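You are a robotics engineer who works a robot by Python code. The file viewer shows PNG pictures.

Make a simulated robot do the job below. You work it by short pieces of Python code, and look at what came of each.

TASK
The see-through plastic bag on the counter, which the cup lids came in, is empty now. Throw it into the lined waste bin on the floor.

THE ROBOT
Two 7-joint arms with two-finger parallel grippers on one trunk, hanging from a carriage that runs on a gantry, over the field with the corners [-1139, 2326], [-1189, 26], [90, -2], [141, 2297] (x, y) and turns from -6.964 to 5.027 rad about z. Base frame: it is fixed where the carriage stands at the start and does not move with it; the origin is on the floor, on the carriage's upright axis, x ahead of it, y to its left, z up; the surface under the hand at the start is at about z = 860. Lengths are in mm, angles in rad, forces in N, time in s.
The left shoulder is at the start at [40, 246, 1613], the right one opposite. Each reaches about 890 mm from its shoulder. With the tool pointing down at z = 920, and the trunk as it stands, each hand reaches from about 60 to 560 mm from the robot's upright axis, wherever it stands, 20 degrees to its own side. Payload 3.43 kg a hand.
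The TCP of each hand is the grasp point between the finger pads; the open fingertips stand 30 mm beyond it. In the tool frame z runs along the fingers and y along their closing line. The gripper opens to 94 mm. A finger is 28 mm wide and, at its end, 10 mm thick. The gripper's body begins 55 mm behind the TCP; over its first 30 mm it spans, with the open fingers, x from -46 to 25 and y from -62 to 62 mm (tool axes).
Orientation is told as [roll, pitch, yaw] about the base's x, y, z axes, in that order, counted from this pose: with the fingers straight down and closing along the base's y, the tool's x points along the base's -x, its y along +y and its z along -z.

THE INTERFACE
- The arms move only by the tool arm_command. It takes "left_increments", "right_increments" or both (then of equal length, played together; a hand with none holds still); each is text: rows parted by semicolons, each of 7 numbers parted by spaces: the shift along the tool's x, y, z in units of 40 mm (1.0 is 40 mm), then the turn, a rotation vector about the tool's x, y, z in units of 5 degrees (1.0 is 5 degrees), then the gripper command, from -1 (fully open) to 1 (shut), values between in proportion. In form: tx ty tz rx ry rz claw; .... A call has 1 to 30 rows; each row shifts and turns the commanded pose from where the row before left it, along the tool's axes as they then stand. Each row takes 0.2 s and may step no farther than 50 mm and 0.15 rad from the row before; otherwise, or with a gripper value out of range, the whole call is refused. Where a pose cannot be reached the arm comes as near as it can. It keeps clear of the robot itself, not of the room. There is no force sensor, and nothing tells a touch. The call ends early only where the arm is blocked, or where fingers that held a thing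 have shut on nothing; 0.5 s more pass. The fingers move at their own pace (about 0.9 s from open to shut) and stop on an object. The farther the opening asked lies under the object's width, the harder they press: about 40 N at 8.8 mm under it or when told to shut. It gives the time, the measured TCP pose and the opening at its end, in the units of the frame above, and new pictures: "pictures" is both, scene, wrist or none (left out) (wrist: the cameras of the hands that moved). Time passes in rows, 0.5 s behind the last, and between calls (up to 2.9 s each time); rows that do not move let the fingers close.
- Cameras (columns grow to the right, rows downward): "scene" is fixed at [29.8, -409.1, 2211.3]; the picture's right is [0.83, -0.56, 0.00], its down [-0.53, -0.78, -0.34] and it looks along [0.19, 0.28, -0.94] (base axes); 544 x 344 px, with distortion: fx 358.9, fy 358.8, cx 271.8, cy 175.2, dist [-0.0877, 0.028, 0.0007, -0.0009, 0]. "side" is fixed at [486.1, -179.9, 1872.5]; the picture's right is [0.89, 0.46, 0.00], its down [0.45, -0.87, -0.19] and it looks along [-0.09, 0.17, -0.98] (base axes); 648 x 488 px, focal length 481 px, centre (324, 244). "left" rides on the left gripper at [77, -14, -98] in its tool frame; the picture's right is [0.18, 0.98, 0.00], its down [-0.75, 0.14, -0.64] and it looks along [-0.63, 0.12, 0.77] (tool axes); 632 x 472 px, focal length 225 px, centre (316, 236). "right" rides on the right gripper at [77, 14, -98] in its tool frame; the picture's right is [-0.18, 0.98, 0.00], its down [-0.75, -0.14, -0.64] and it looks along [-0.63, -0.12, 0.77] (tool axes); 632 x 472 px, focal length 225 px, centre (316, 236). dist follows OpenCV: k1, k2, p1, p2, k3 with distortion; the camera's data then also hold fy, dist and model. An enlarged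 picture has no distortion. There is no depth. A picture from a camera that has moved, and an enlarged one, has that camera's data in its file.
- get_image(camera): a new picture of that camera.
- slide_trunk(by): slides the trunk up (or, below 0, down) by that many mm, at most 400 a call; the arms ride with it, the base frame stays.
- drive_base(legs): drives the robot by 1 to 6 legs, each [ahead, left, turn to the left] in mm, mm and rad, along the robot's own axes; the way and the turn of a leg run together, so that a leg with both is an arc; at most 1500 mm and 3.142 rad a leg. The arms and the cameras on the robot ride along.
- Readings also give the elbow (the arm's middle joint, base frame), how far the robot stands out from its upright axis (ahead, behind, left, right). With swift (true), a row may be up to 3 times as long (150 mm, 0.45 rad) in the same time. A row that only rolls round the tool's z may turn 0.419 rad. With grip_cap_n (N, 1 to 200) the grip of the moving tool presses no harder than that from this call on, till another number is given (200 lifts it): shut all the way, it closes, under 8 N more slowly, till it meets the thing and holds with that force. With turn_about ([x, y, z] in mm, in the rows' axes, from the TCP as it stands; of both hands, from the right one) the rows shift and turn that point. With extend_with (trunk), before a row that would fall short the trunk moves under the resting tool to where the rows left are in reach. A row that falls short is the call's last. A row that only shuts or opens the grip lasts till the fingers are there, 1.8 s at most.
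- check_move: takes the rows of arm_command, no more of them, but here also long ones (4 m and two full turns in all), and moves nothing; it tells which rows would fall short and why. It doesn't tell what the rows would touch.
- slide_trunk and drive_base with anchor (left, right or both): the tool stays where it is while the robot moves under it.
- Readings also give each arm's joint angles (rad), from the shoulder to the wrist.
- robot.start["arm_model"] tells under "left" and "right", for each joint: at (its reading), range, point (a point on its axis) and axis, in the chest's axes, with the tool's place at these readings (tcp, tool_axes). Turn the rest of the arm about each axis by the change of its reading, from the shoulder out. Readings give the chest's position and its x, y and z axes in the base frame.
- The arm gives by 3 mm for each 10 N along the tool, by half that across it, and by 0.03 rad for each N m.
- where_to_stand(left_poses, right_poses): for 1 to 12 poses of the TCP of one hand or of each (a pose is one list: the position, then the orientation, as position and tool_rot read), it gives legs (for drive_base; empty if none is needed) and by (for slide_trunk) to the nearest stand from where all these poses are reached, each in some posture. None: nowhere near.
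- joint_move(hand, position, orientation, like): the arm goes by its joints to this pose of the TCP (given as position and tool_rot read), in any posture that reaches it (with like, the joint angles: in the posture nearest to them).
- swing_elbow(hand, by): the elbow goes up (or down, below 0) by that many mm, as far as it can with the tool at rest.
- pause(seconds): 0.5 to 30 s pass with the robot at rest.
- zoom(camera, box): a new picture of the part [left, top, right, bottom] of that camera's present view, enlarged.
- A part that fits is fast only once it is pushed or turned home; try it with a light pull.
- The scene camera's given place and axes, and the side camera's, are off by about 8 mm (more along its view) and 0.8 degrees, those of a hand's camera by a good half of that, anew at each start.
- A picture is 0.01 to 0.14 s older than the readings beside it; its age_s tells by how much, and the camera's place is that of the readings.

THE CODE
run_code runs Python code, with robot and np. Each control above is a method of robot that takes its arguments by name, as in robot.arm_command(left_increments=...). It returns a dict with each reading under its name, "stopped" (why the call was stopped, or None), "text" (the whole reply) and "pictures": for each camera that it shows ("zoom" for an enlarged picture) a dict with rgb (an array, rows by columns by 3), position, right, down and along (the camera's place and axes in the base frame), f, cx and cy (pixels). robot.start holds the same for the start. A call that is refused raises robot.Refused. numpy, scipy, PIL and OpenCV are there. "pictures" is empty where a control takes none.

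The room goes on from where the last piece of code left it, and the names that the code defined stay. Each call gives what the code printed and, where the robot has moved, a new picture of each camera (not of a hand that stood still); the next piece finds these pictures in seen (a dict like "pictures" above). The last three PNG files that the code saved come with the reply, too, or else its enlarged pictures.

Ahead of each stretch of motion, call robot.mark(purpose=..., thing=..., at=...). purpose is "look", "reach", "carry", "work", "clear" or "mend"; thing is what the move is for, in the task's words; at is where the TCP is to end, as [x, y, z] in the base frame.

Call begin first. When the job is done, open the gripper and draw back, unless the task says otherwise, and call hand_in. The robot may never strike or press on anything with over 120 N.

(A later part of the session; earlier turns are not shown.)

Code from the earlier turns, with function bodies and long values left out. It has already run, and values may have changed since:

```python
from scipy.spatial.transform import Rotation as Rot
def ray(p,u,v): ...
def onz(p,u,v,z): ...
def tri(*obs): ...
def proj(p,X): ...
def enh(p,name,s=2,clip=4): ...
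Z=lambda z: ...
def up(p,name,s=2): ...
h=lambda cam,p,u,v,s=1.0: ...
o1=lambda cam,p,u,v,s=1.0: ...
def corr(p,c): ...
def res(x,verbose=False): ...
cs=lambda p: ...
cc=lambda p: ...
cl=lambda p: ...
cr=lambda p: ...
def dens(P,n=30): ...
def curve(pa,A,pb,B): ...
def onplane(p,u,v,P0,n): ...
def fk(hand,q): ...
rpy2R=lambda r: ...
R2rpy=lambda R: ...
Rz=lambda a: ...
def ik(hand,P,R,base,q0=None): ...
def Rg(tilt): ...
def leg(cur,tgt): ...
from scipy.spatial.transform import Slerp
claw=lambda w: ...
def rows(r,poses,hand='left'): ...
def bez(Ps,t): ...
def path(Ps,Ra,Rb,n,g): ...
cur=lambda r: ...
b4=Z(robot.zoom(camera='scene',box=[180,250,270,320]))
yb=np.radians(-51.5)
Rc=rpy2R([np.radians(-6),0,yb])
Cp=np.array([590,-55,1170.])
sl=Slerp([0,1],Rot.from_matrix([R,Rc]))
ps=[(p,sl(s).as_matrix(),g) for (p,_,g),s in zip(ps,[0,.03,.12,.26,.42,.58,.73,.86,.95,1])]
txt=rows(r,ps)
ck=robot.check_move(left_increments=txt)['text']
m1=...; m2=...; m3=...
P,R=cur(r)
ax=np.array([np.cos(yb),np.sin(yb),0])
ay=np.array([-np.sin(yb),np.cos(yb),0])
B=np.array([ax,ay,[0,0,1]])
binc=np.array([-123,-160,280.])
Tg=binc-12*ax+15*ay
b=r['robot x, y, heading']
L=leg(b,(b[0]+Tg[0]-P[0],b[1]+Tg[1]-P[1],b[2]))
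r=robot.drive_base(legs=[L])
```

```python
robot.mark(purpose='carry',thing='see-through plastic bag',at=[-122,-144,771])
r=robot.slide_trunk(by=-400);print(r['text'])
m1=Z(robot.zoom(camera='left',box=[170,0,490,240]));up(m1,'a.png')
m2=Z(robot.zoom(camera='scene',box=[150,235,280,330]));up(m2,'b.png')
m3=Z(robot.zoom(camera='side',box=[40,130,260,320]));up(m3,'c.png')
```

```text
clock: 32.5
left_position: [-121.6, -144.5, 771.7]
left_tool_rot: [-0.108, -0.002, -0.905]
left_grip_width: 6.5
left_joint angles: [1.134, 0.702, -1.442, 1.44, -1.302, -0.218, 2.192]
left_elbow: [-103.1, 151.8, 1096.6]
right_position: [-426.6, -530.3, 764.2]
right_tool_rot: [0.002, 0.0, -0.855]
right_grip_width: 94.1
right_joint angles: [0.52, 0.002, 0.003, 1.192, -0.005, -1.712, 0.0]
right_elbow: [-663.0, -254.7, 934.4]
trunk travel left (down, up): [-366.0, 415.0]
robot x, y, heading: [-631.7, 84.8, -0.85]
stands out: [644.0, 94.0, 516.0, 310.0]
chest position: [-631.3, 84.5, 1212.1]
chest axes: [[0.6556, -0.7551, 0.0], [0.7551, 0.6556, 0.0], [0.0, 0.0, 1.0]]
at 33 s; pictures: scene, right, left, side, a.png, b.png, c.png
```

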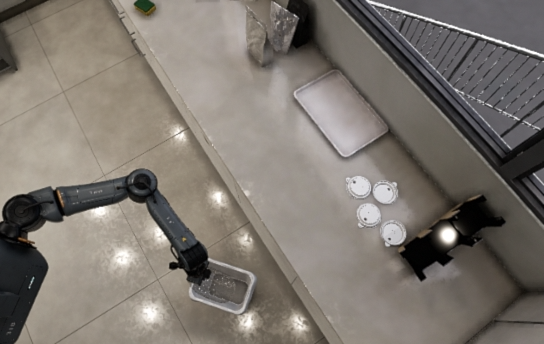

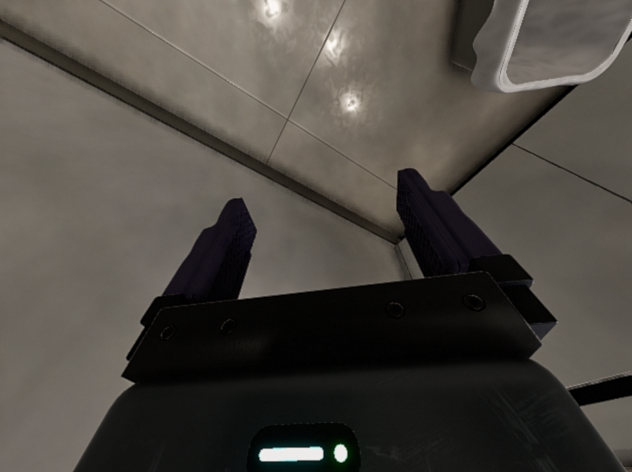

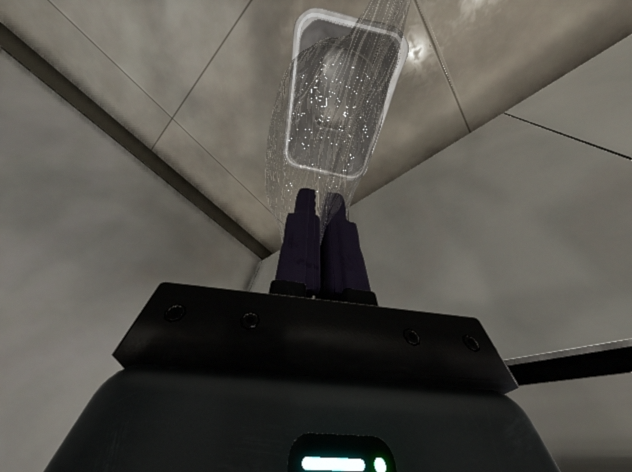

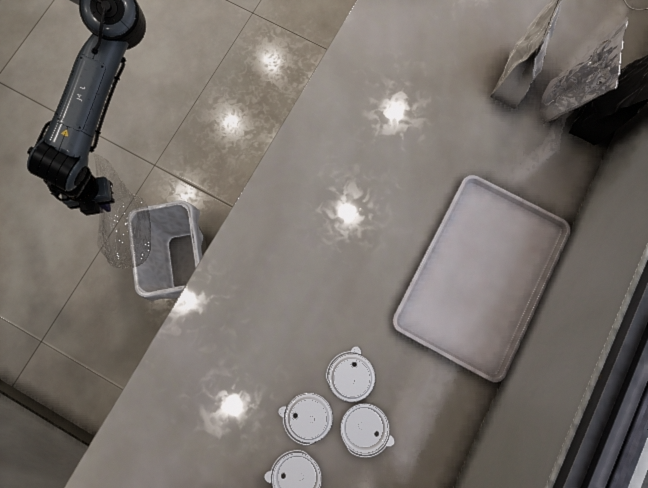

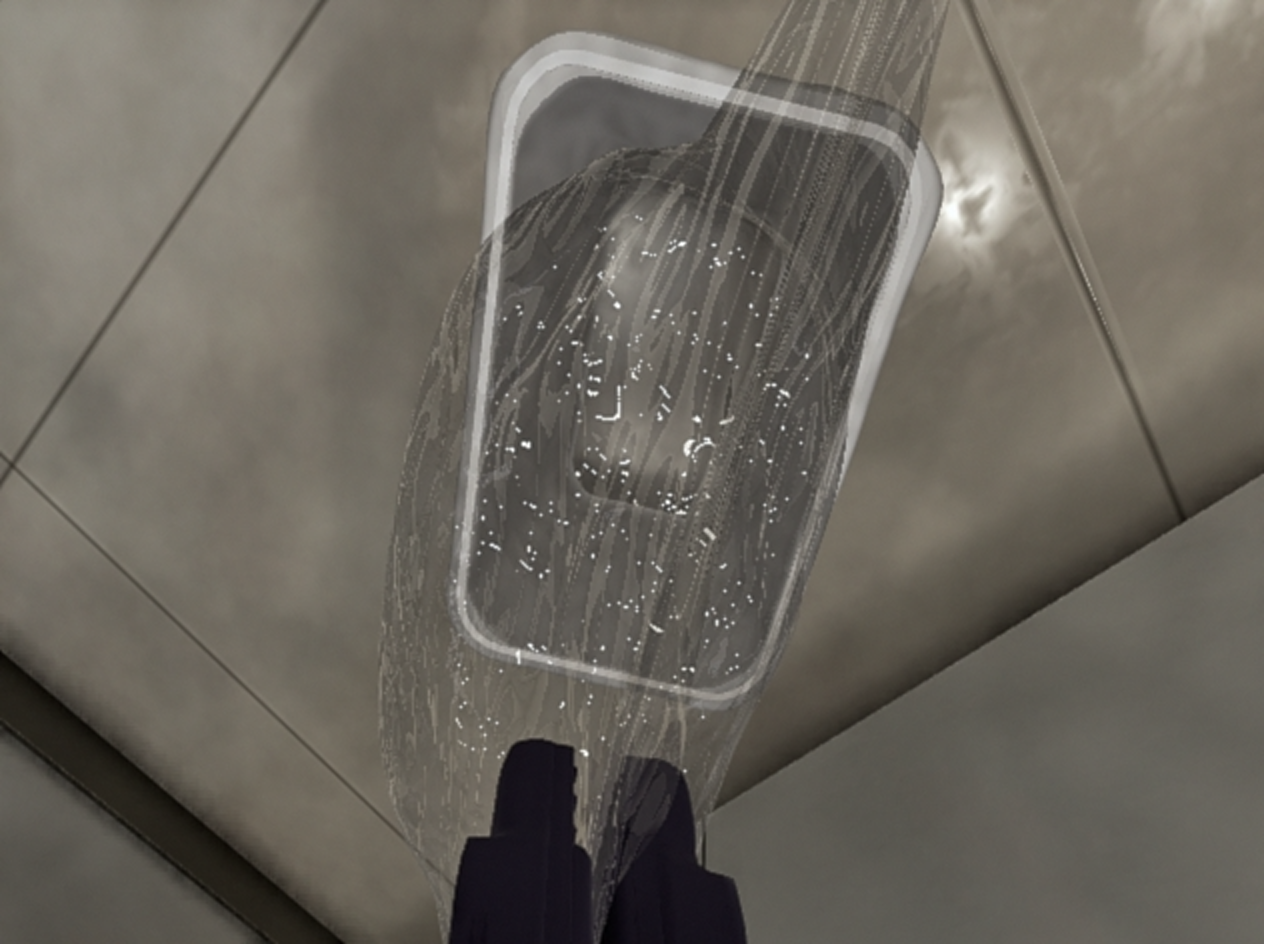

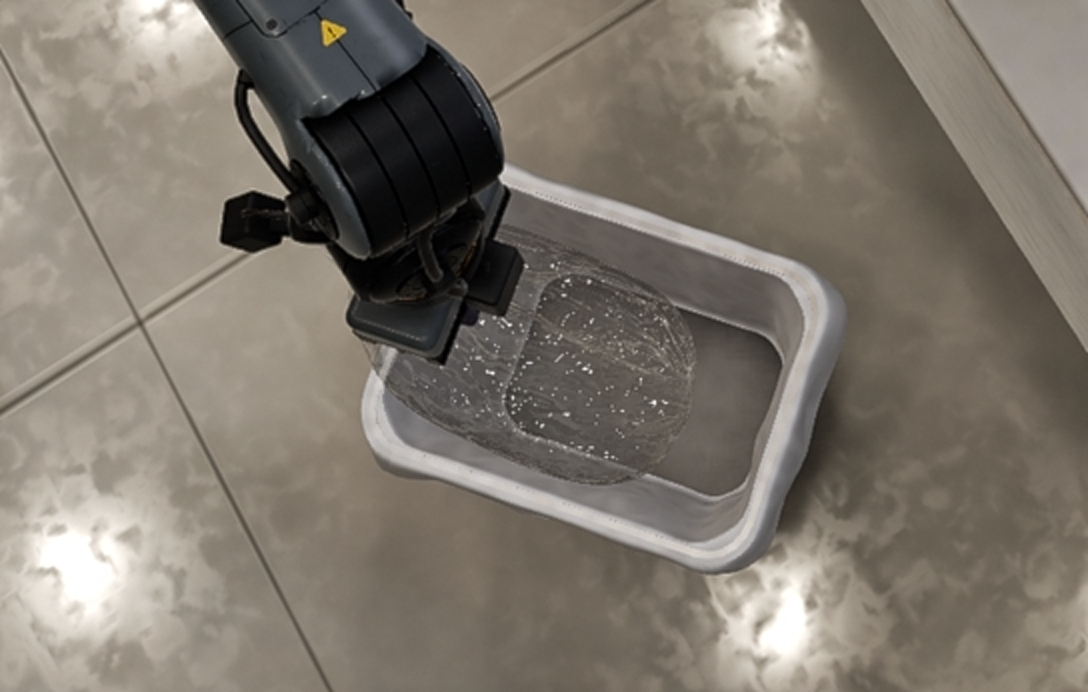

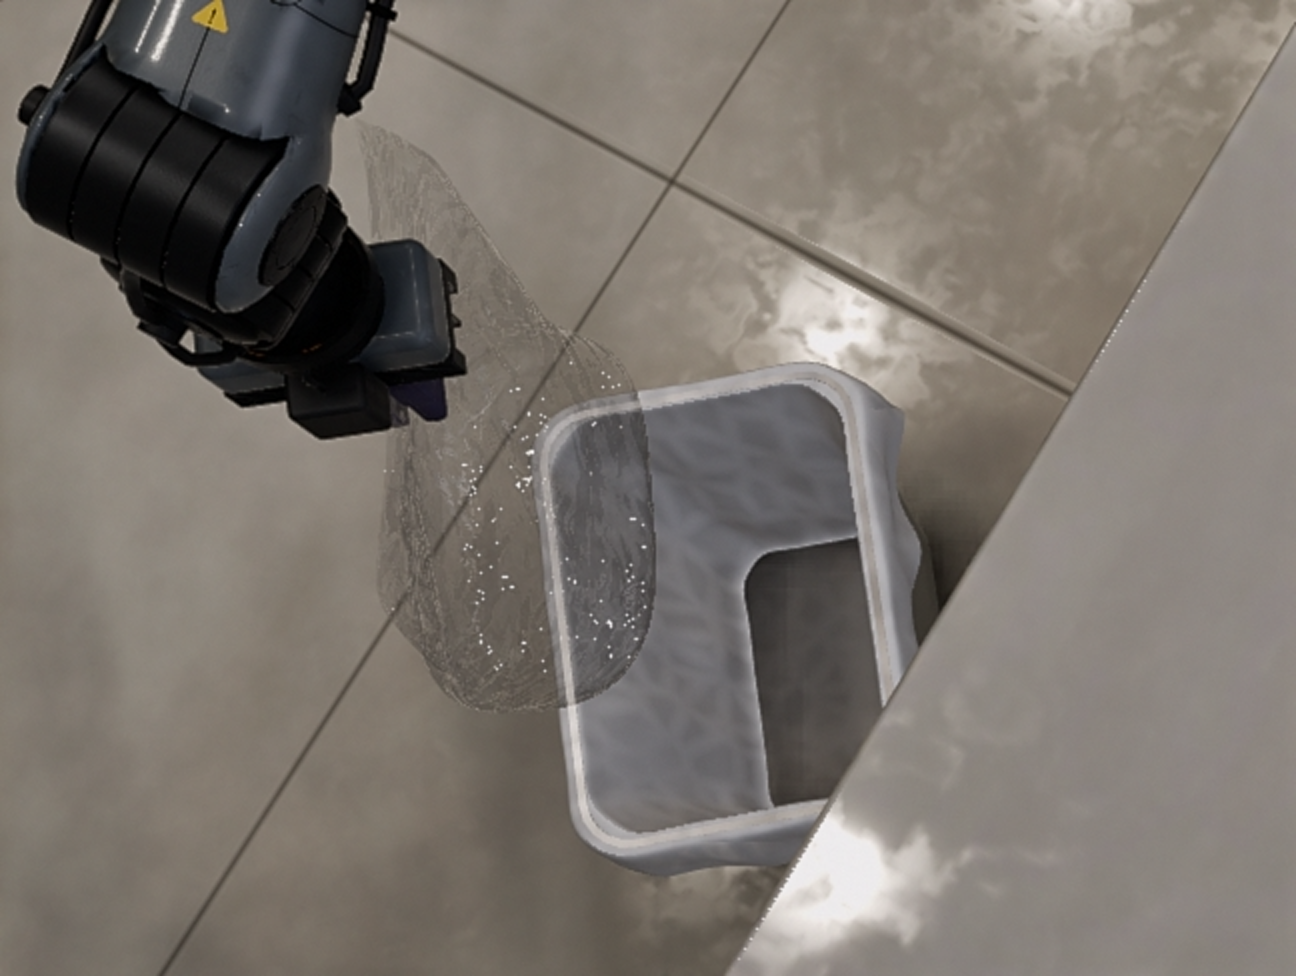

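```python
P,R=cur(r)
K=[]
for a,b in[((532,70),(222,457)),((907,152),(335,108)),((473,635),(700,603)),((745,688),(805,245))]:
    X,er=tri((cl(m1),a[0]/2,a[1]/2),(cc(b4),b[0]/2,b[1]/2));Y=onz(cl(m1),a[0]/2,a[1]/2,285);K.append(Y);print(X,er,Y.round(),(B@(Y-P)).round())
print(np.mean(K,0),B@(np.mean(K,0)-P))
print('inner',[(B@(onz(cl(m1),u/2,v/2,285)-P)).round() for u,v in[(720,108),(610,668),(490,390),(845,420)]])
print('bottom',[(B@(onz(cl(m1),u/2,v/2,8)-P)).round() for u,v in[(700,197),(640,508),(582,400),(742,380)]])
```

```text
[-279.7 -116.9  255.5] [3.4, 3.4] [-271. -115.  285.] [-116.  -99. -487.]
[-132.4   -4.7  322.9] [1.3, 1.3] [-129.    2.  285.] [-120.   86. -487.]
[-101.9 -325.4  309.5] [4.2, 4.2] [ -95. -334.  285.] [ 165.  -97. -487.]
[  38.3 -207.2  312.1] [1.3, 1.3] [  50. -212.  285.] [ 160.   92. -487.]
[-111.33990055 -164.81401754  285.        ] [  22.28497791   -4.61613573 -486.7       ]
inner [array([-119.,   -7., -487.]), array([ 167.,   -1., -487.]), array([  20., -103., -487.]), array([  -6.,   99., -487.])]
bottom [array([ -88.,   -8., -764.]), array([ 130.,   -3., -764.]), array([  58.,  -71., -764.]), array([  18.,   57., -764.])]
at 33 s; pictures: none, as the robot has not moved
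```

```python
robot.mark(purpose='carry',thing='see-through plastic bag',at=[-122,-144,417])
r=robot.slide_trunk(by=-355);print(r['text'])
m1=Z(robot.zoom(camera='left',box=[110,0,550,330]));up(m1,'a.png')
m2=Z(robot.zoom(camera='scene',box=[170,245,270,320]));up(m2,'b.png')
m3=Z(robot.zoom(camera='side',box=[90,175,240,315]));up(m3,'c.png')
```

```text
clock: 38.3
left_position: [-122.4, -144.7, 418.3]
left_tool_rot: [-0.107, -0.002, -0.905]
left_grip_width: 6.5
left_joint angles: [1.136, 0.702, -1.442, 1.44, -1.302, -0.218, 2.192]
left_elbow: [-106.6, 150.8, 744.7]
right_position: [-426.0, -530.7, 408.1]
right_tool_rot: [-0.001, -0.001, -0.857]
right_grip_width: 94.1
right_joint angles: [0.52, 0.002, 0.007, 1.189, -0.014, -1.709, 0.007]
right_elbow: [-662.7, -254.4, 580.3]
trunk travel left (down, up): [-11.0, 770.0]
robot x, y, heading: [-631.7, 84.8, -0.85]
stands out: [644.0, 94.0, 516.0, 310.0]
chest position: [-631.3, 83.3, 858.2]
chest axes: [[0.6556, -0.7551, 0.0002], [0.7551, 0.6556, 0.0], [-0.0001, 0.0001, 1.0]]
at 39 s; pictures: scene, right, left, side, a.png, b.png, c.png
```

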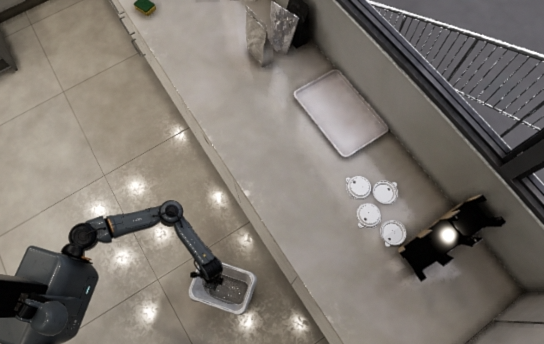

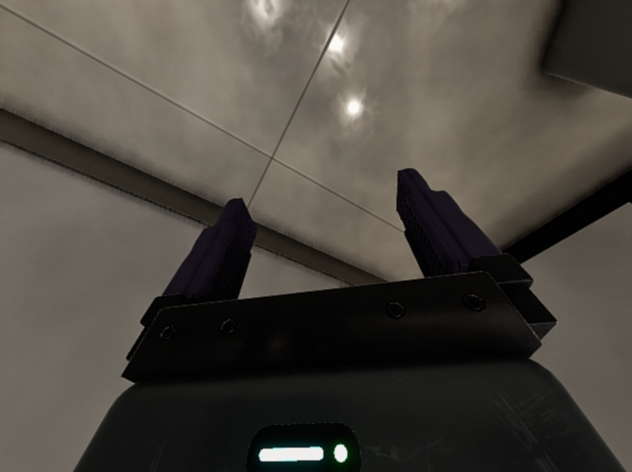

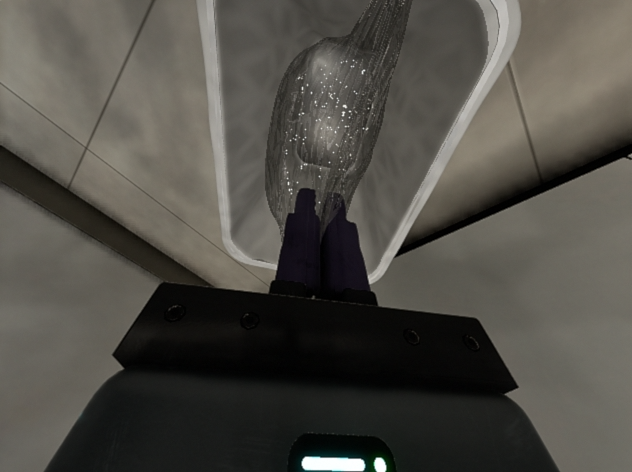

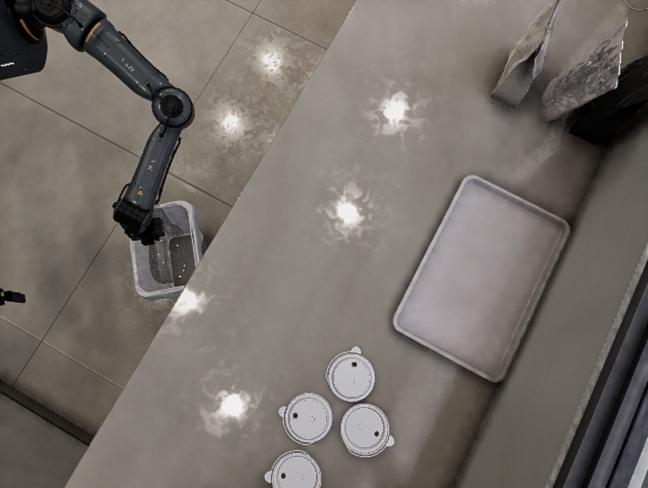

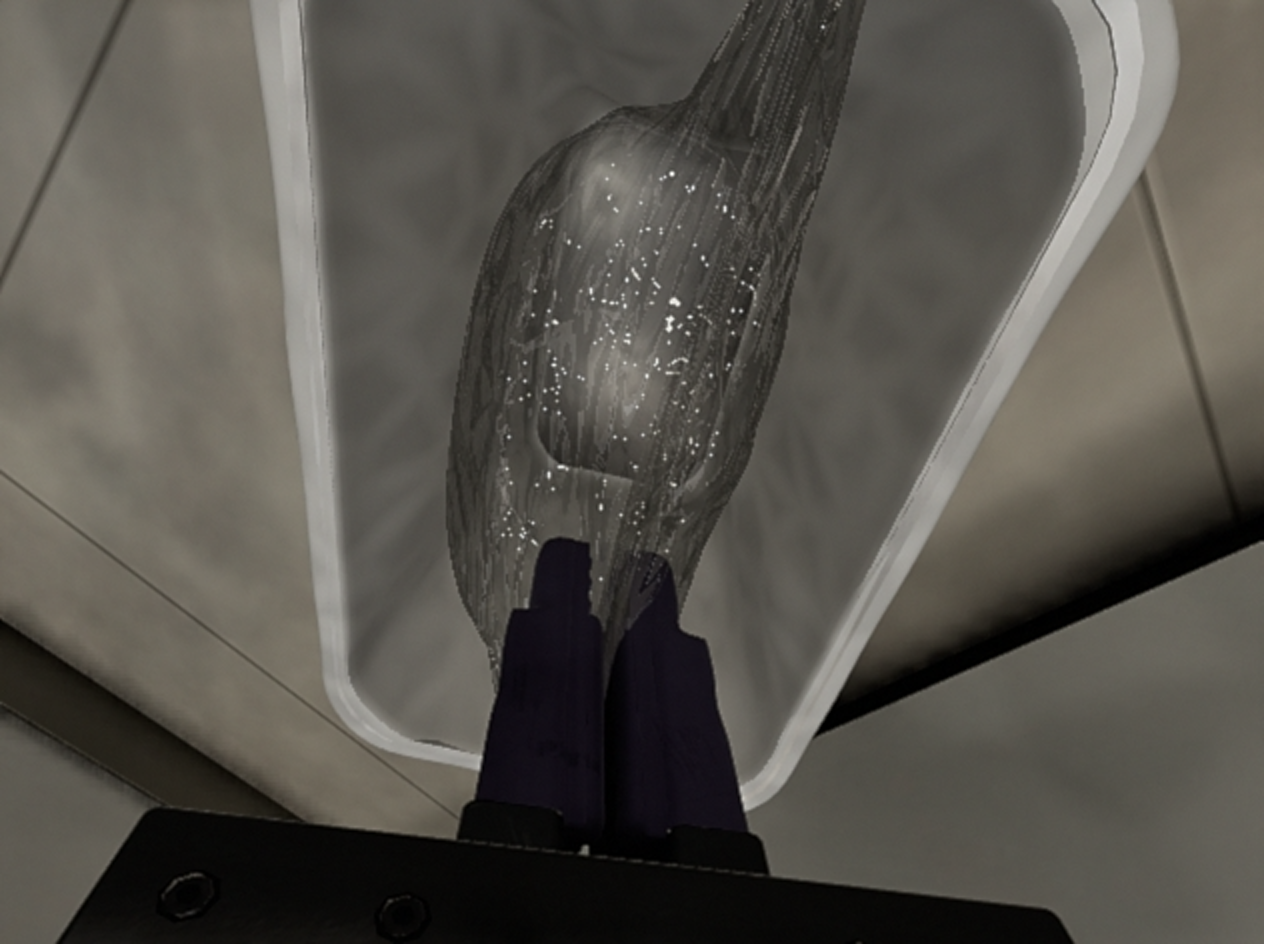

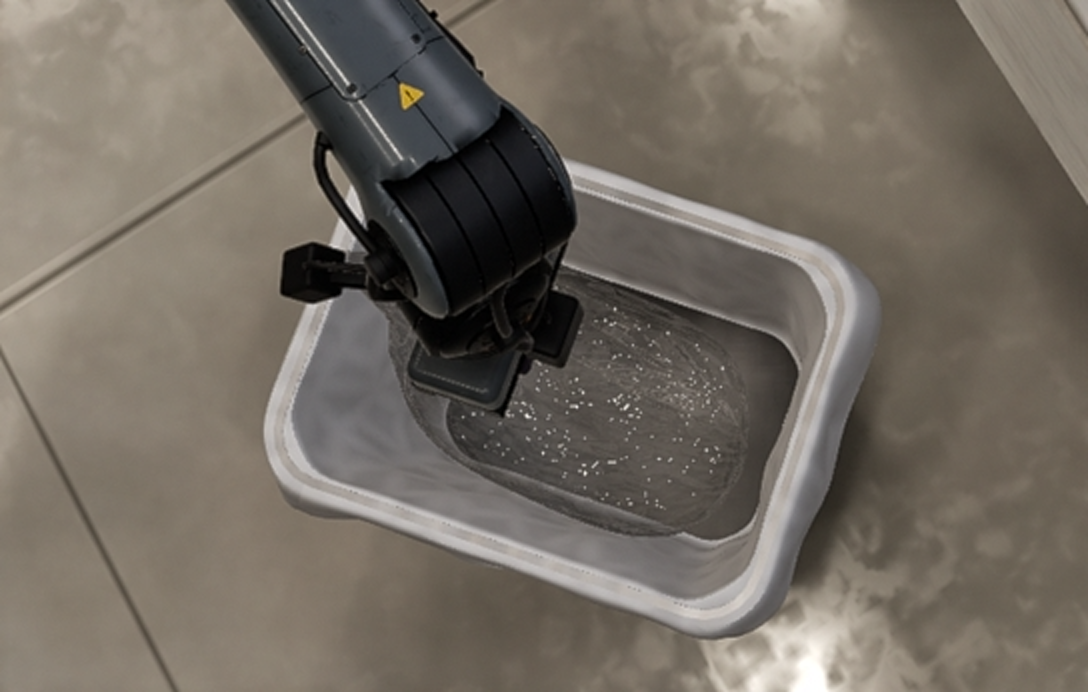

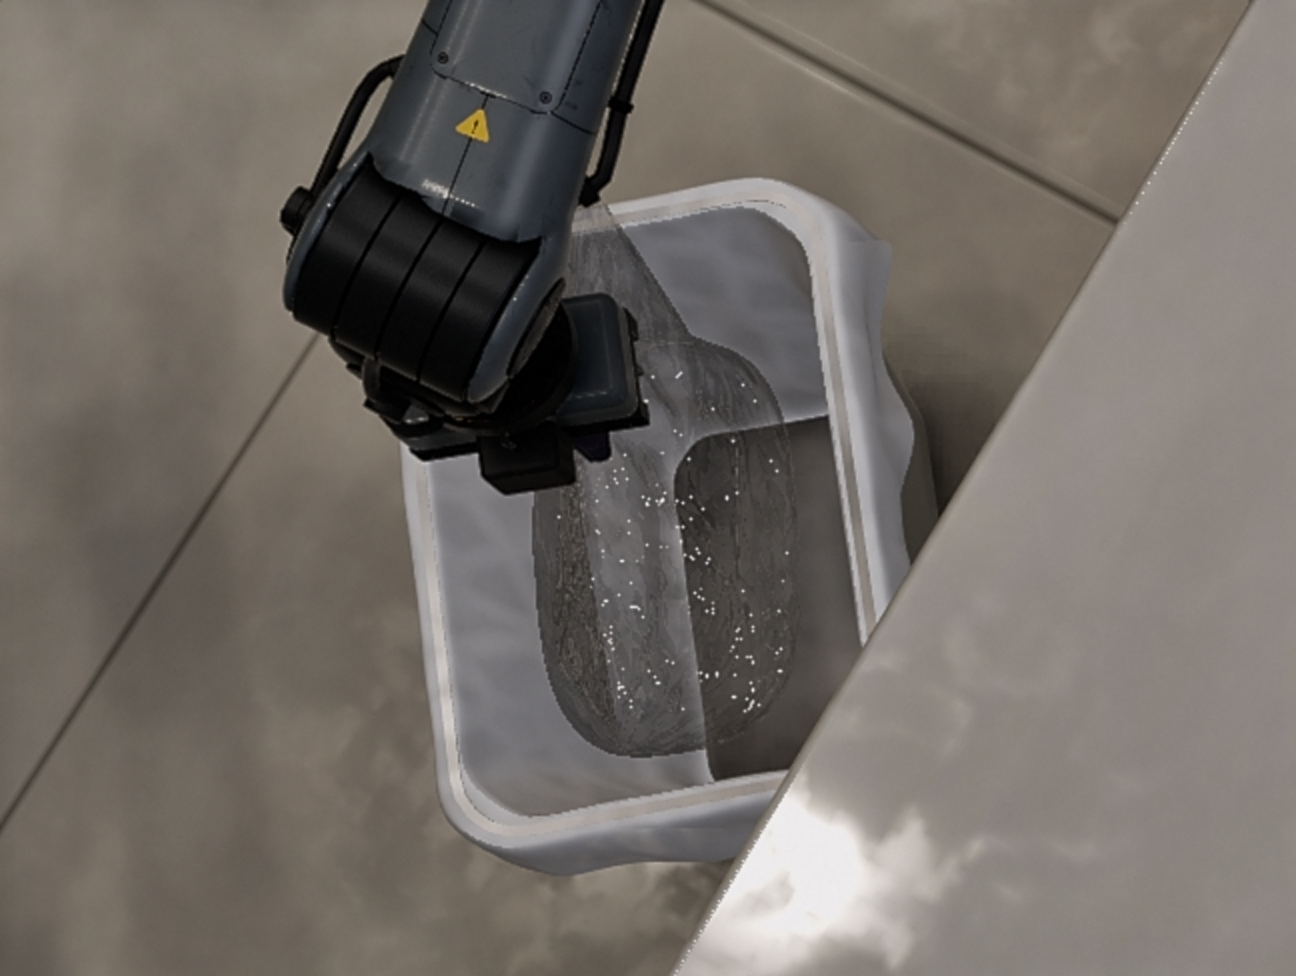

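```python
P,R=cur(r);D=P+16*ax+3*ay;D[2]=278
Rd=Rot.from_rotvec(ay*np.radians(3)).as_matrix()@R
txt=rows(r,path([P,D],R,Rd,7,1.0));ck=robot.check_move(left_increments=txt)['text'];print(ck)
if 'every row' in ck:
    robot.mark(purpose='carry',thing='see-through plastic bag',at=[float(x) for x in D])
    r=robot.arm_command(left_increments=txt,pictures='wrist');print(r['text'])
    m2=Z(robot.zoom(camera='scene',box=[170,245,270,320]));up(m2,'b.png')
    m3=Z(robot.zoom(camera='side',box=[90,175,240,315]));up(m3,'c.png')
```

```text
every row is in reach
clock: 44.1
left_position: [-109.4, -152.6, 276.3]
left_tool_rot: [-0.103, 0.055, -0.906]
left_grip_width: 6.5
left_joint angles: [0.99, 0.431, -1.534, 0.845, -1.077, -0.129, 1.868]
left_elbow: [-158.8, 84.6, 681.7]
right_position: [-427.5, -528.6, 408.0]
right_tool_rot: [0.001, 0.002, -0.855]
right_grip_width: 94.1
right_joint angles: [0.52, 0.002, 0.007, 1.189, -0.014, -1.709, 0.007]
right_elbow: [-662.7, -254.4, 580.3]
left joints allow a turn about the tool's z of: [5.585, -5.585]
trunk travel left (down, up): [-11.0, 770.0]
robot x, y, heading: [-631.7, 84.8, -0.85]
stands out: [643.0, 94.0, 427.0, 310.0]
chest position: [-631.4, 83.6, 858.1]
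chest axes: [[0.6556, -0.7551, 0.0], [0.7551, 0.6556, 0.0001], [-0.0001, -0.0001, 1.0]]
at 44 s; pictures: scene, left, side, b.png, c.png
```

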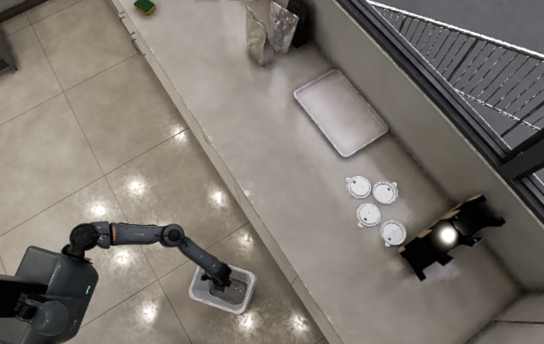

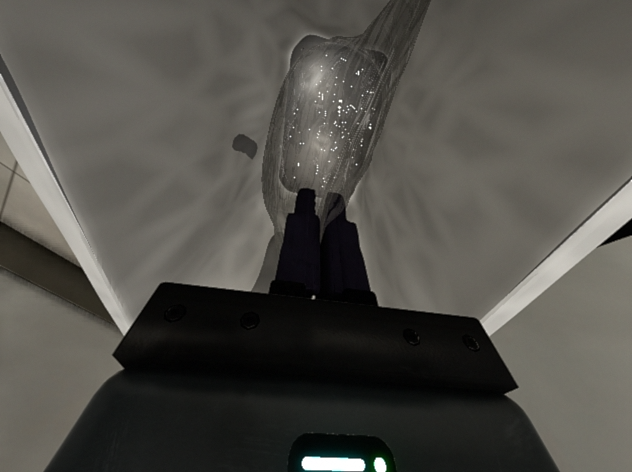

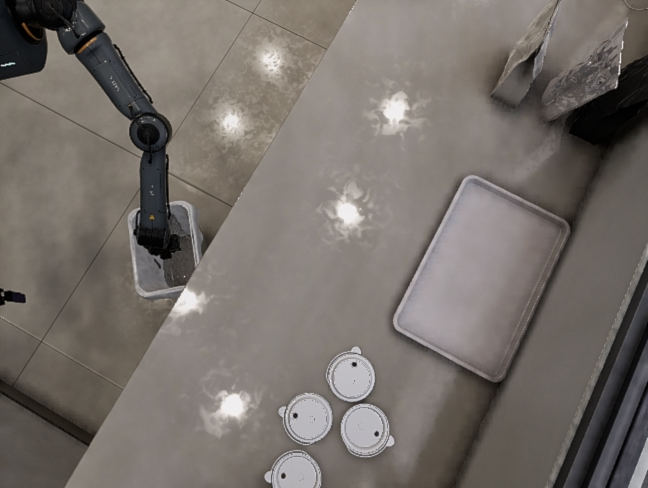

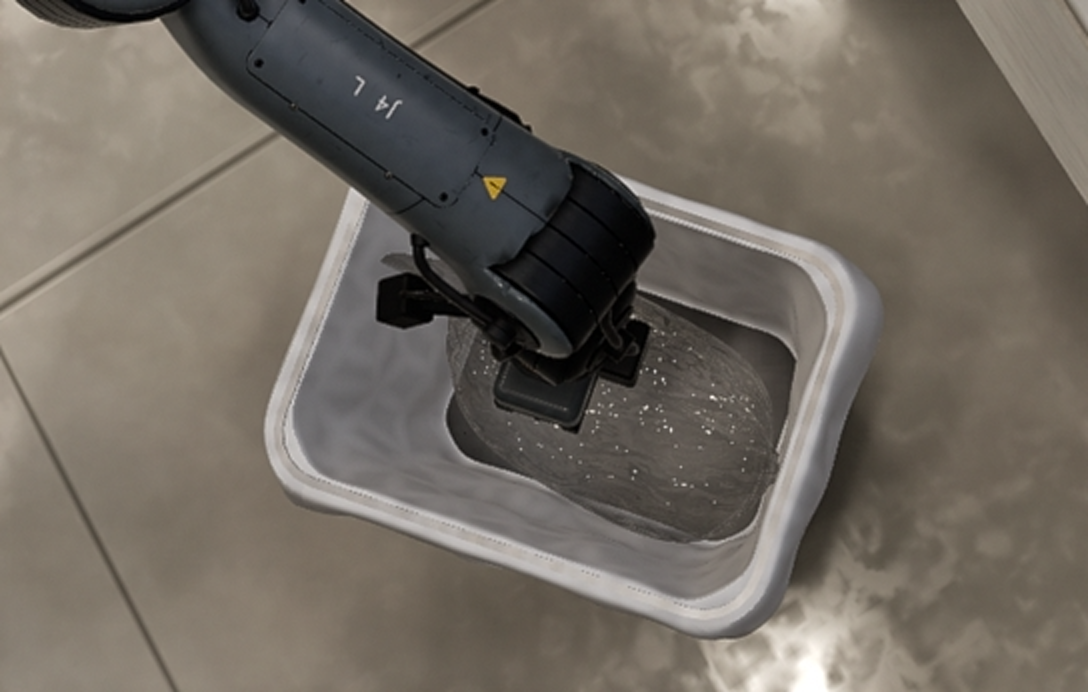

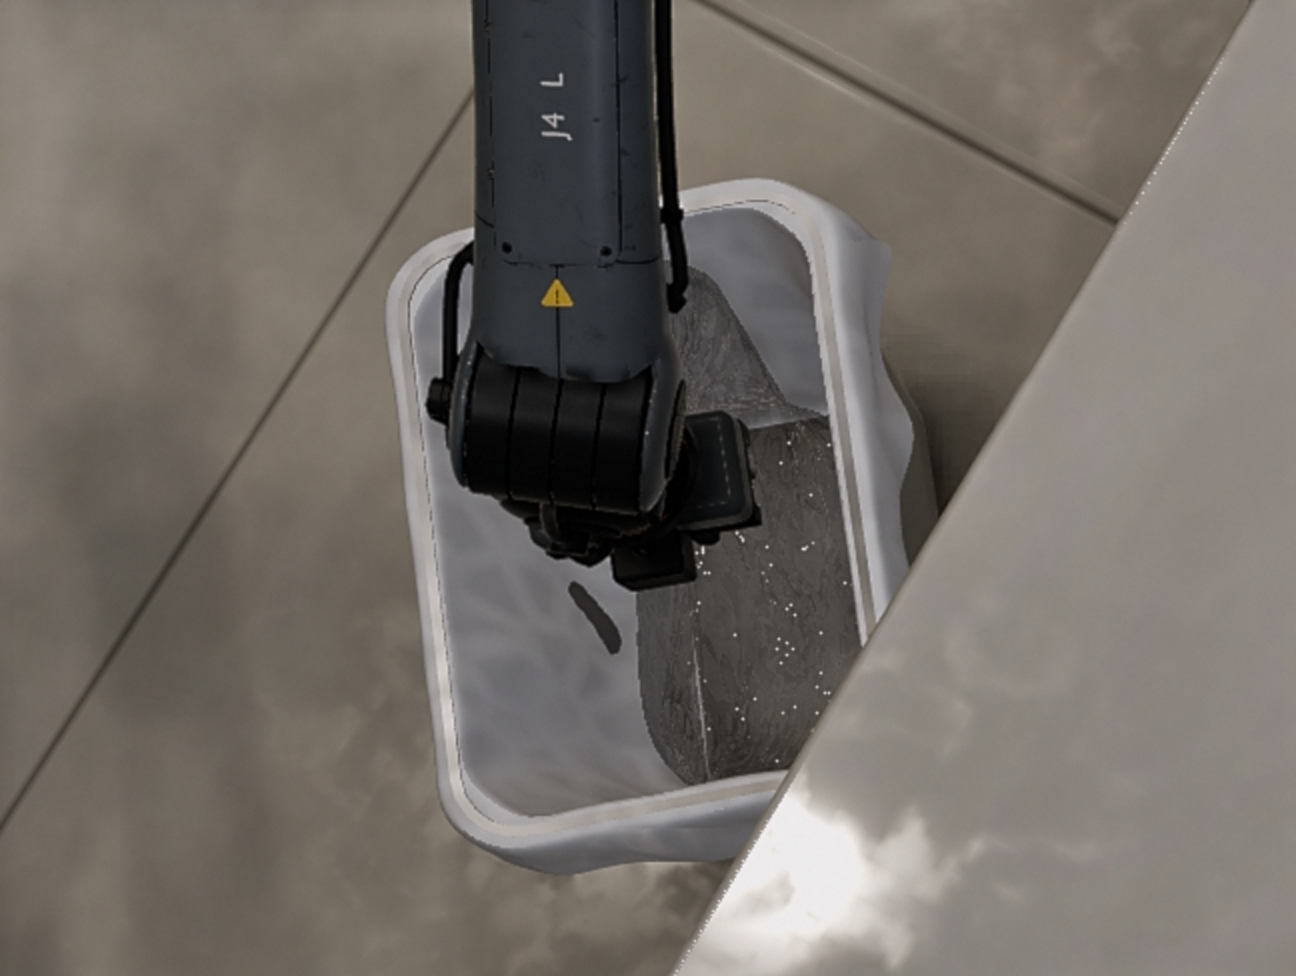

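```python
P,R=cur(r)
robot.mark(purpose='clear',thing='see-through plastic bag',at=[float(x) for x in P])
r=robot.arm_command(left_increments='0 0 0 0 0 0 -1',pictures='wrist');print(r['text'])
m2=Z(robot.zoom(camera='scene',box=[170,245,270,320]));up(m2,'b.png')
m3=Z(robot.zoom(camera='side',box=[90,175,240,315]));up(m3,'c.png')
```

```text
clock: 46.1
left_position: [-109.3, -152.6, 276.4]
left_tool_rot: [-0.103, 0.055, -0.906]
left_grip_width: 93.8
left_joint angles: [0.991, 0.431, -1.534, 0.845, -1.079, -0.129, 1.868]
left_elbow: [-158.5, 87.5, 684.6]
right_position: [-427.5, -528.7, 408.0]
right_tool_rot: [0.001, 0.002, -0.855]
right_grip_width: 94.1
right_joint angles: [0.52, 0.002, 0.007, 1.189, -0.014, -1.709, 0.007]
right_elbow: [-662.7, -254.4, 580.3]
left joints allow a turn about the tool's z of: [5.585, -5.585]
trunk travel left (down, up): [-11.0, 770.0]
robot x, y, heading: [-631.7, 84.8, -0.85]
stands out: [643.0, 94.0, 427.0, 310.0]
chest position: [-631.5, 83.5, 858.1]
chest axes: [[0.6556, -0.7551, 0.0], [0.7551, 0.6556, 0.0], [0.0, 0.0, 1.0]]
at 46 s; pictures: scene, left, side, b.png, c.png
```

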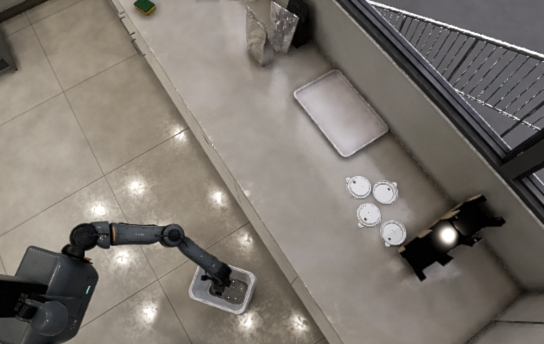

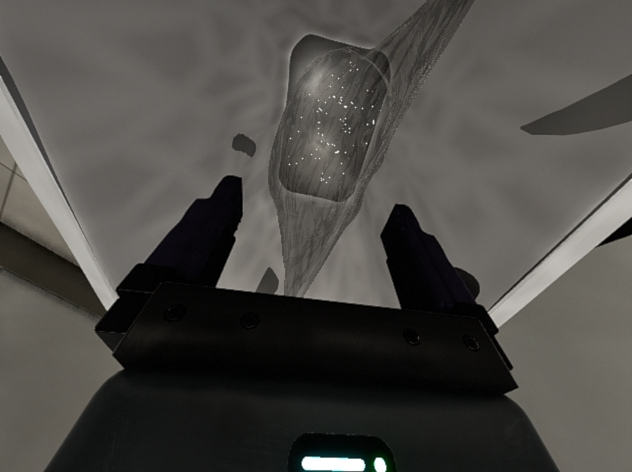

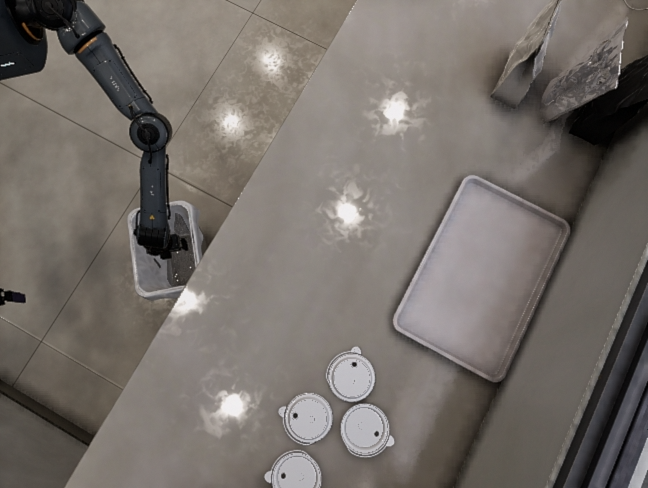

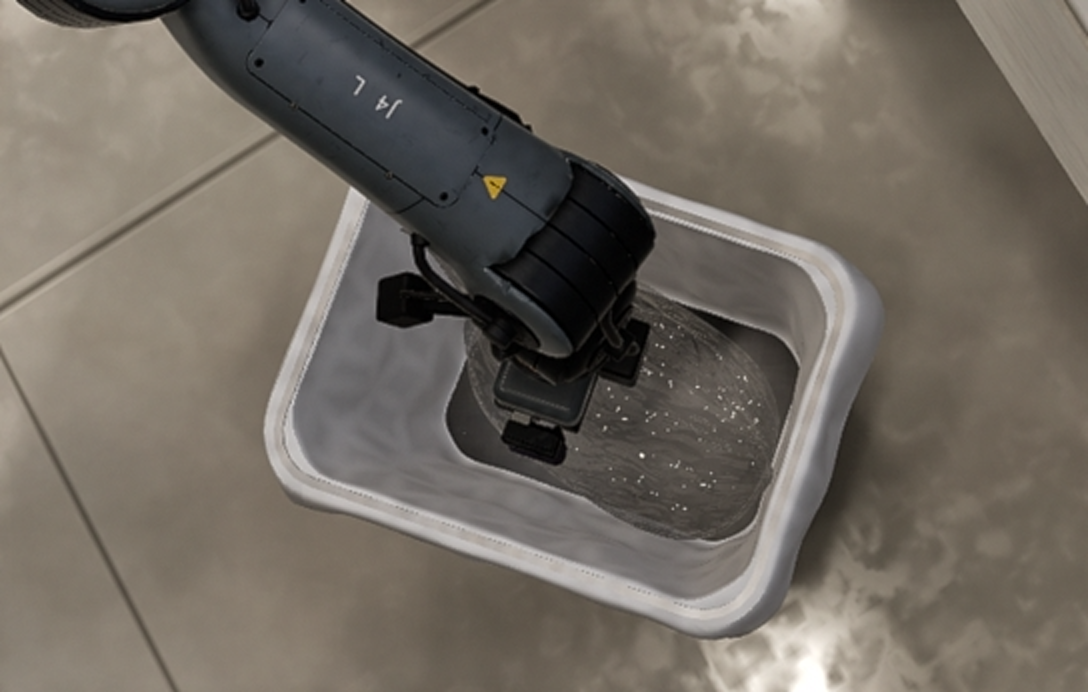

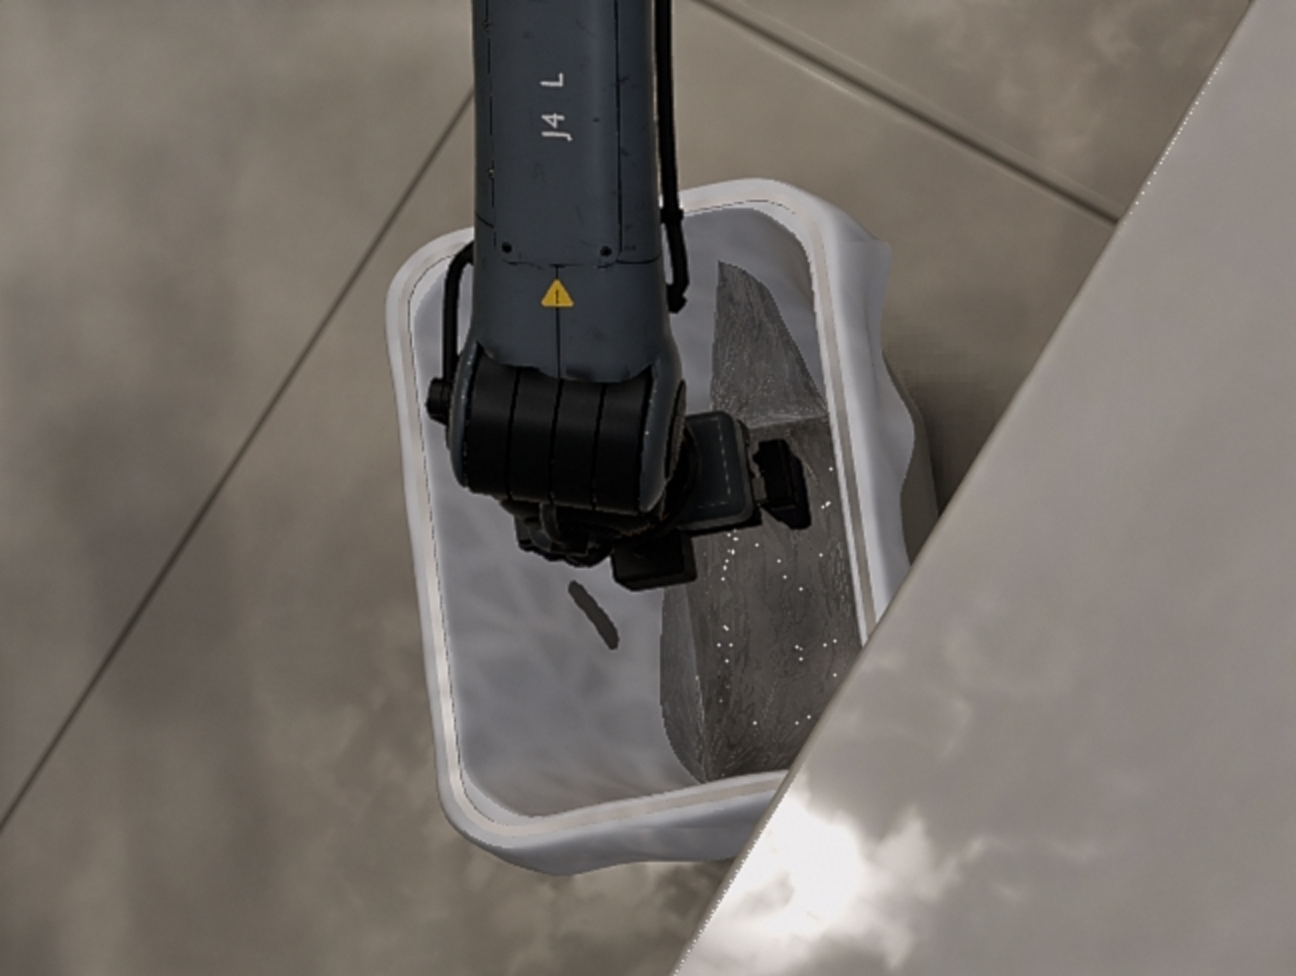

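```python
robot.mark(purpose='clear',thing='see-through plastic bag',at=[-109,-153,576])
r=robot.slide_trunk(by=300);print(r['text'])
m1=Z(robot.zoom(camera='left',box=[170,0,490,240]));up(m1,'a.png')
m2=Z(robot.zoom(camera='scene',box=[170,245,270,320]));up(m2,'b.png')
m3=Z(robot.zoom(camera='side',box=[90,175,240,315]));up(m3,'c.png')
```

```text
clock: 50.5
left_position: [-109.6, -153.8, 575.4]
left_tool_rot: [-0.102, 0.055, -0.904]
left_grip_width: 93.8
left_joint angles: [1.004, 0.433, -1.567, 0.855, -1.068, -0.11, 1.888]
left_elbow: [-156.6, 87.1, 983.3]
right_position: [-426.5, -528.7, 707.2]
right_tool_rot: [-0.001, 0.0, -0.858]
right_grip_width: 94.1
right_joint angles: [0.52, 0.0, 0.007, 1.189, -0.017, -1.709, 0.012]
right_elbow: [-663.9, -256.5, 879.0]
trunk travel left (down, up): [-311.0, 470.0]
robot x, y, heading: [-631.7, 84.8, -0.85]
stands out: [643.0, 94.0, 426.0, 310.0]
chest position: [-631.3, 83.1, 1158.2]
chest axes: [[0.6556, -0.7551, -0.0001], [0.7551, 0.6556, 0.0], [0.0001, -0.0001, 1.0]]
at 50 s; pictures: scene, right, left, side, a.png, b.png, c.png
```

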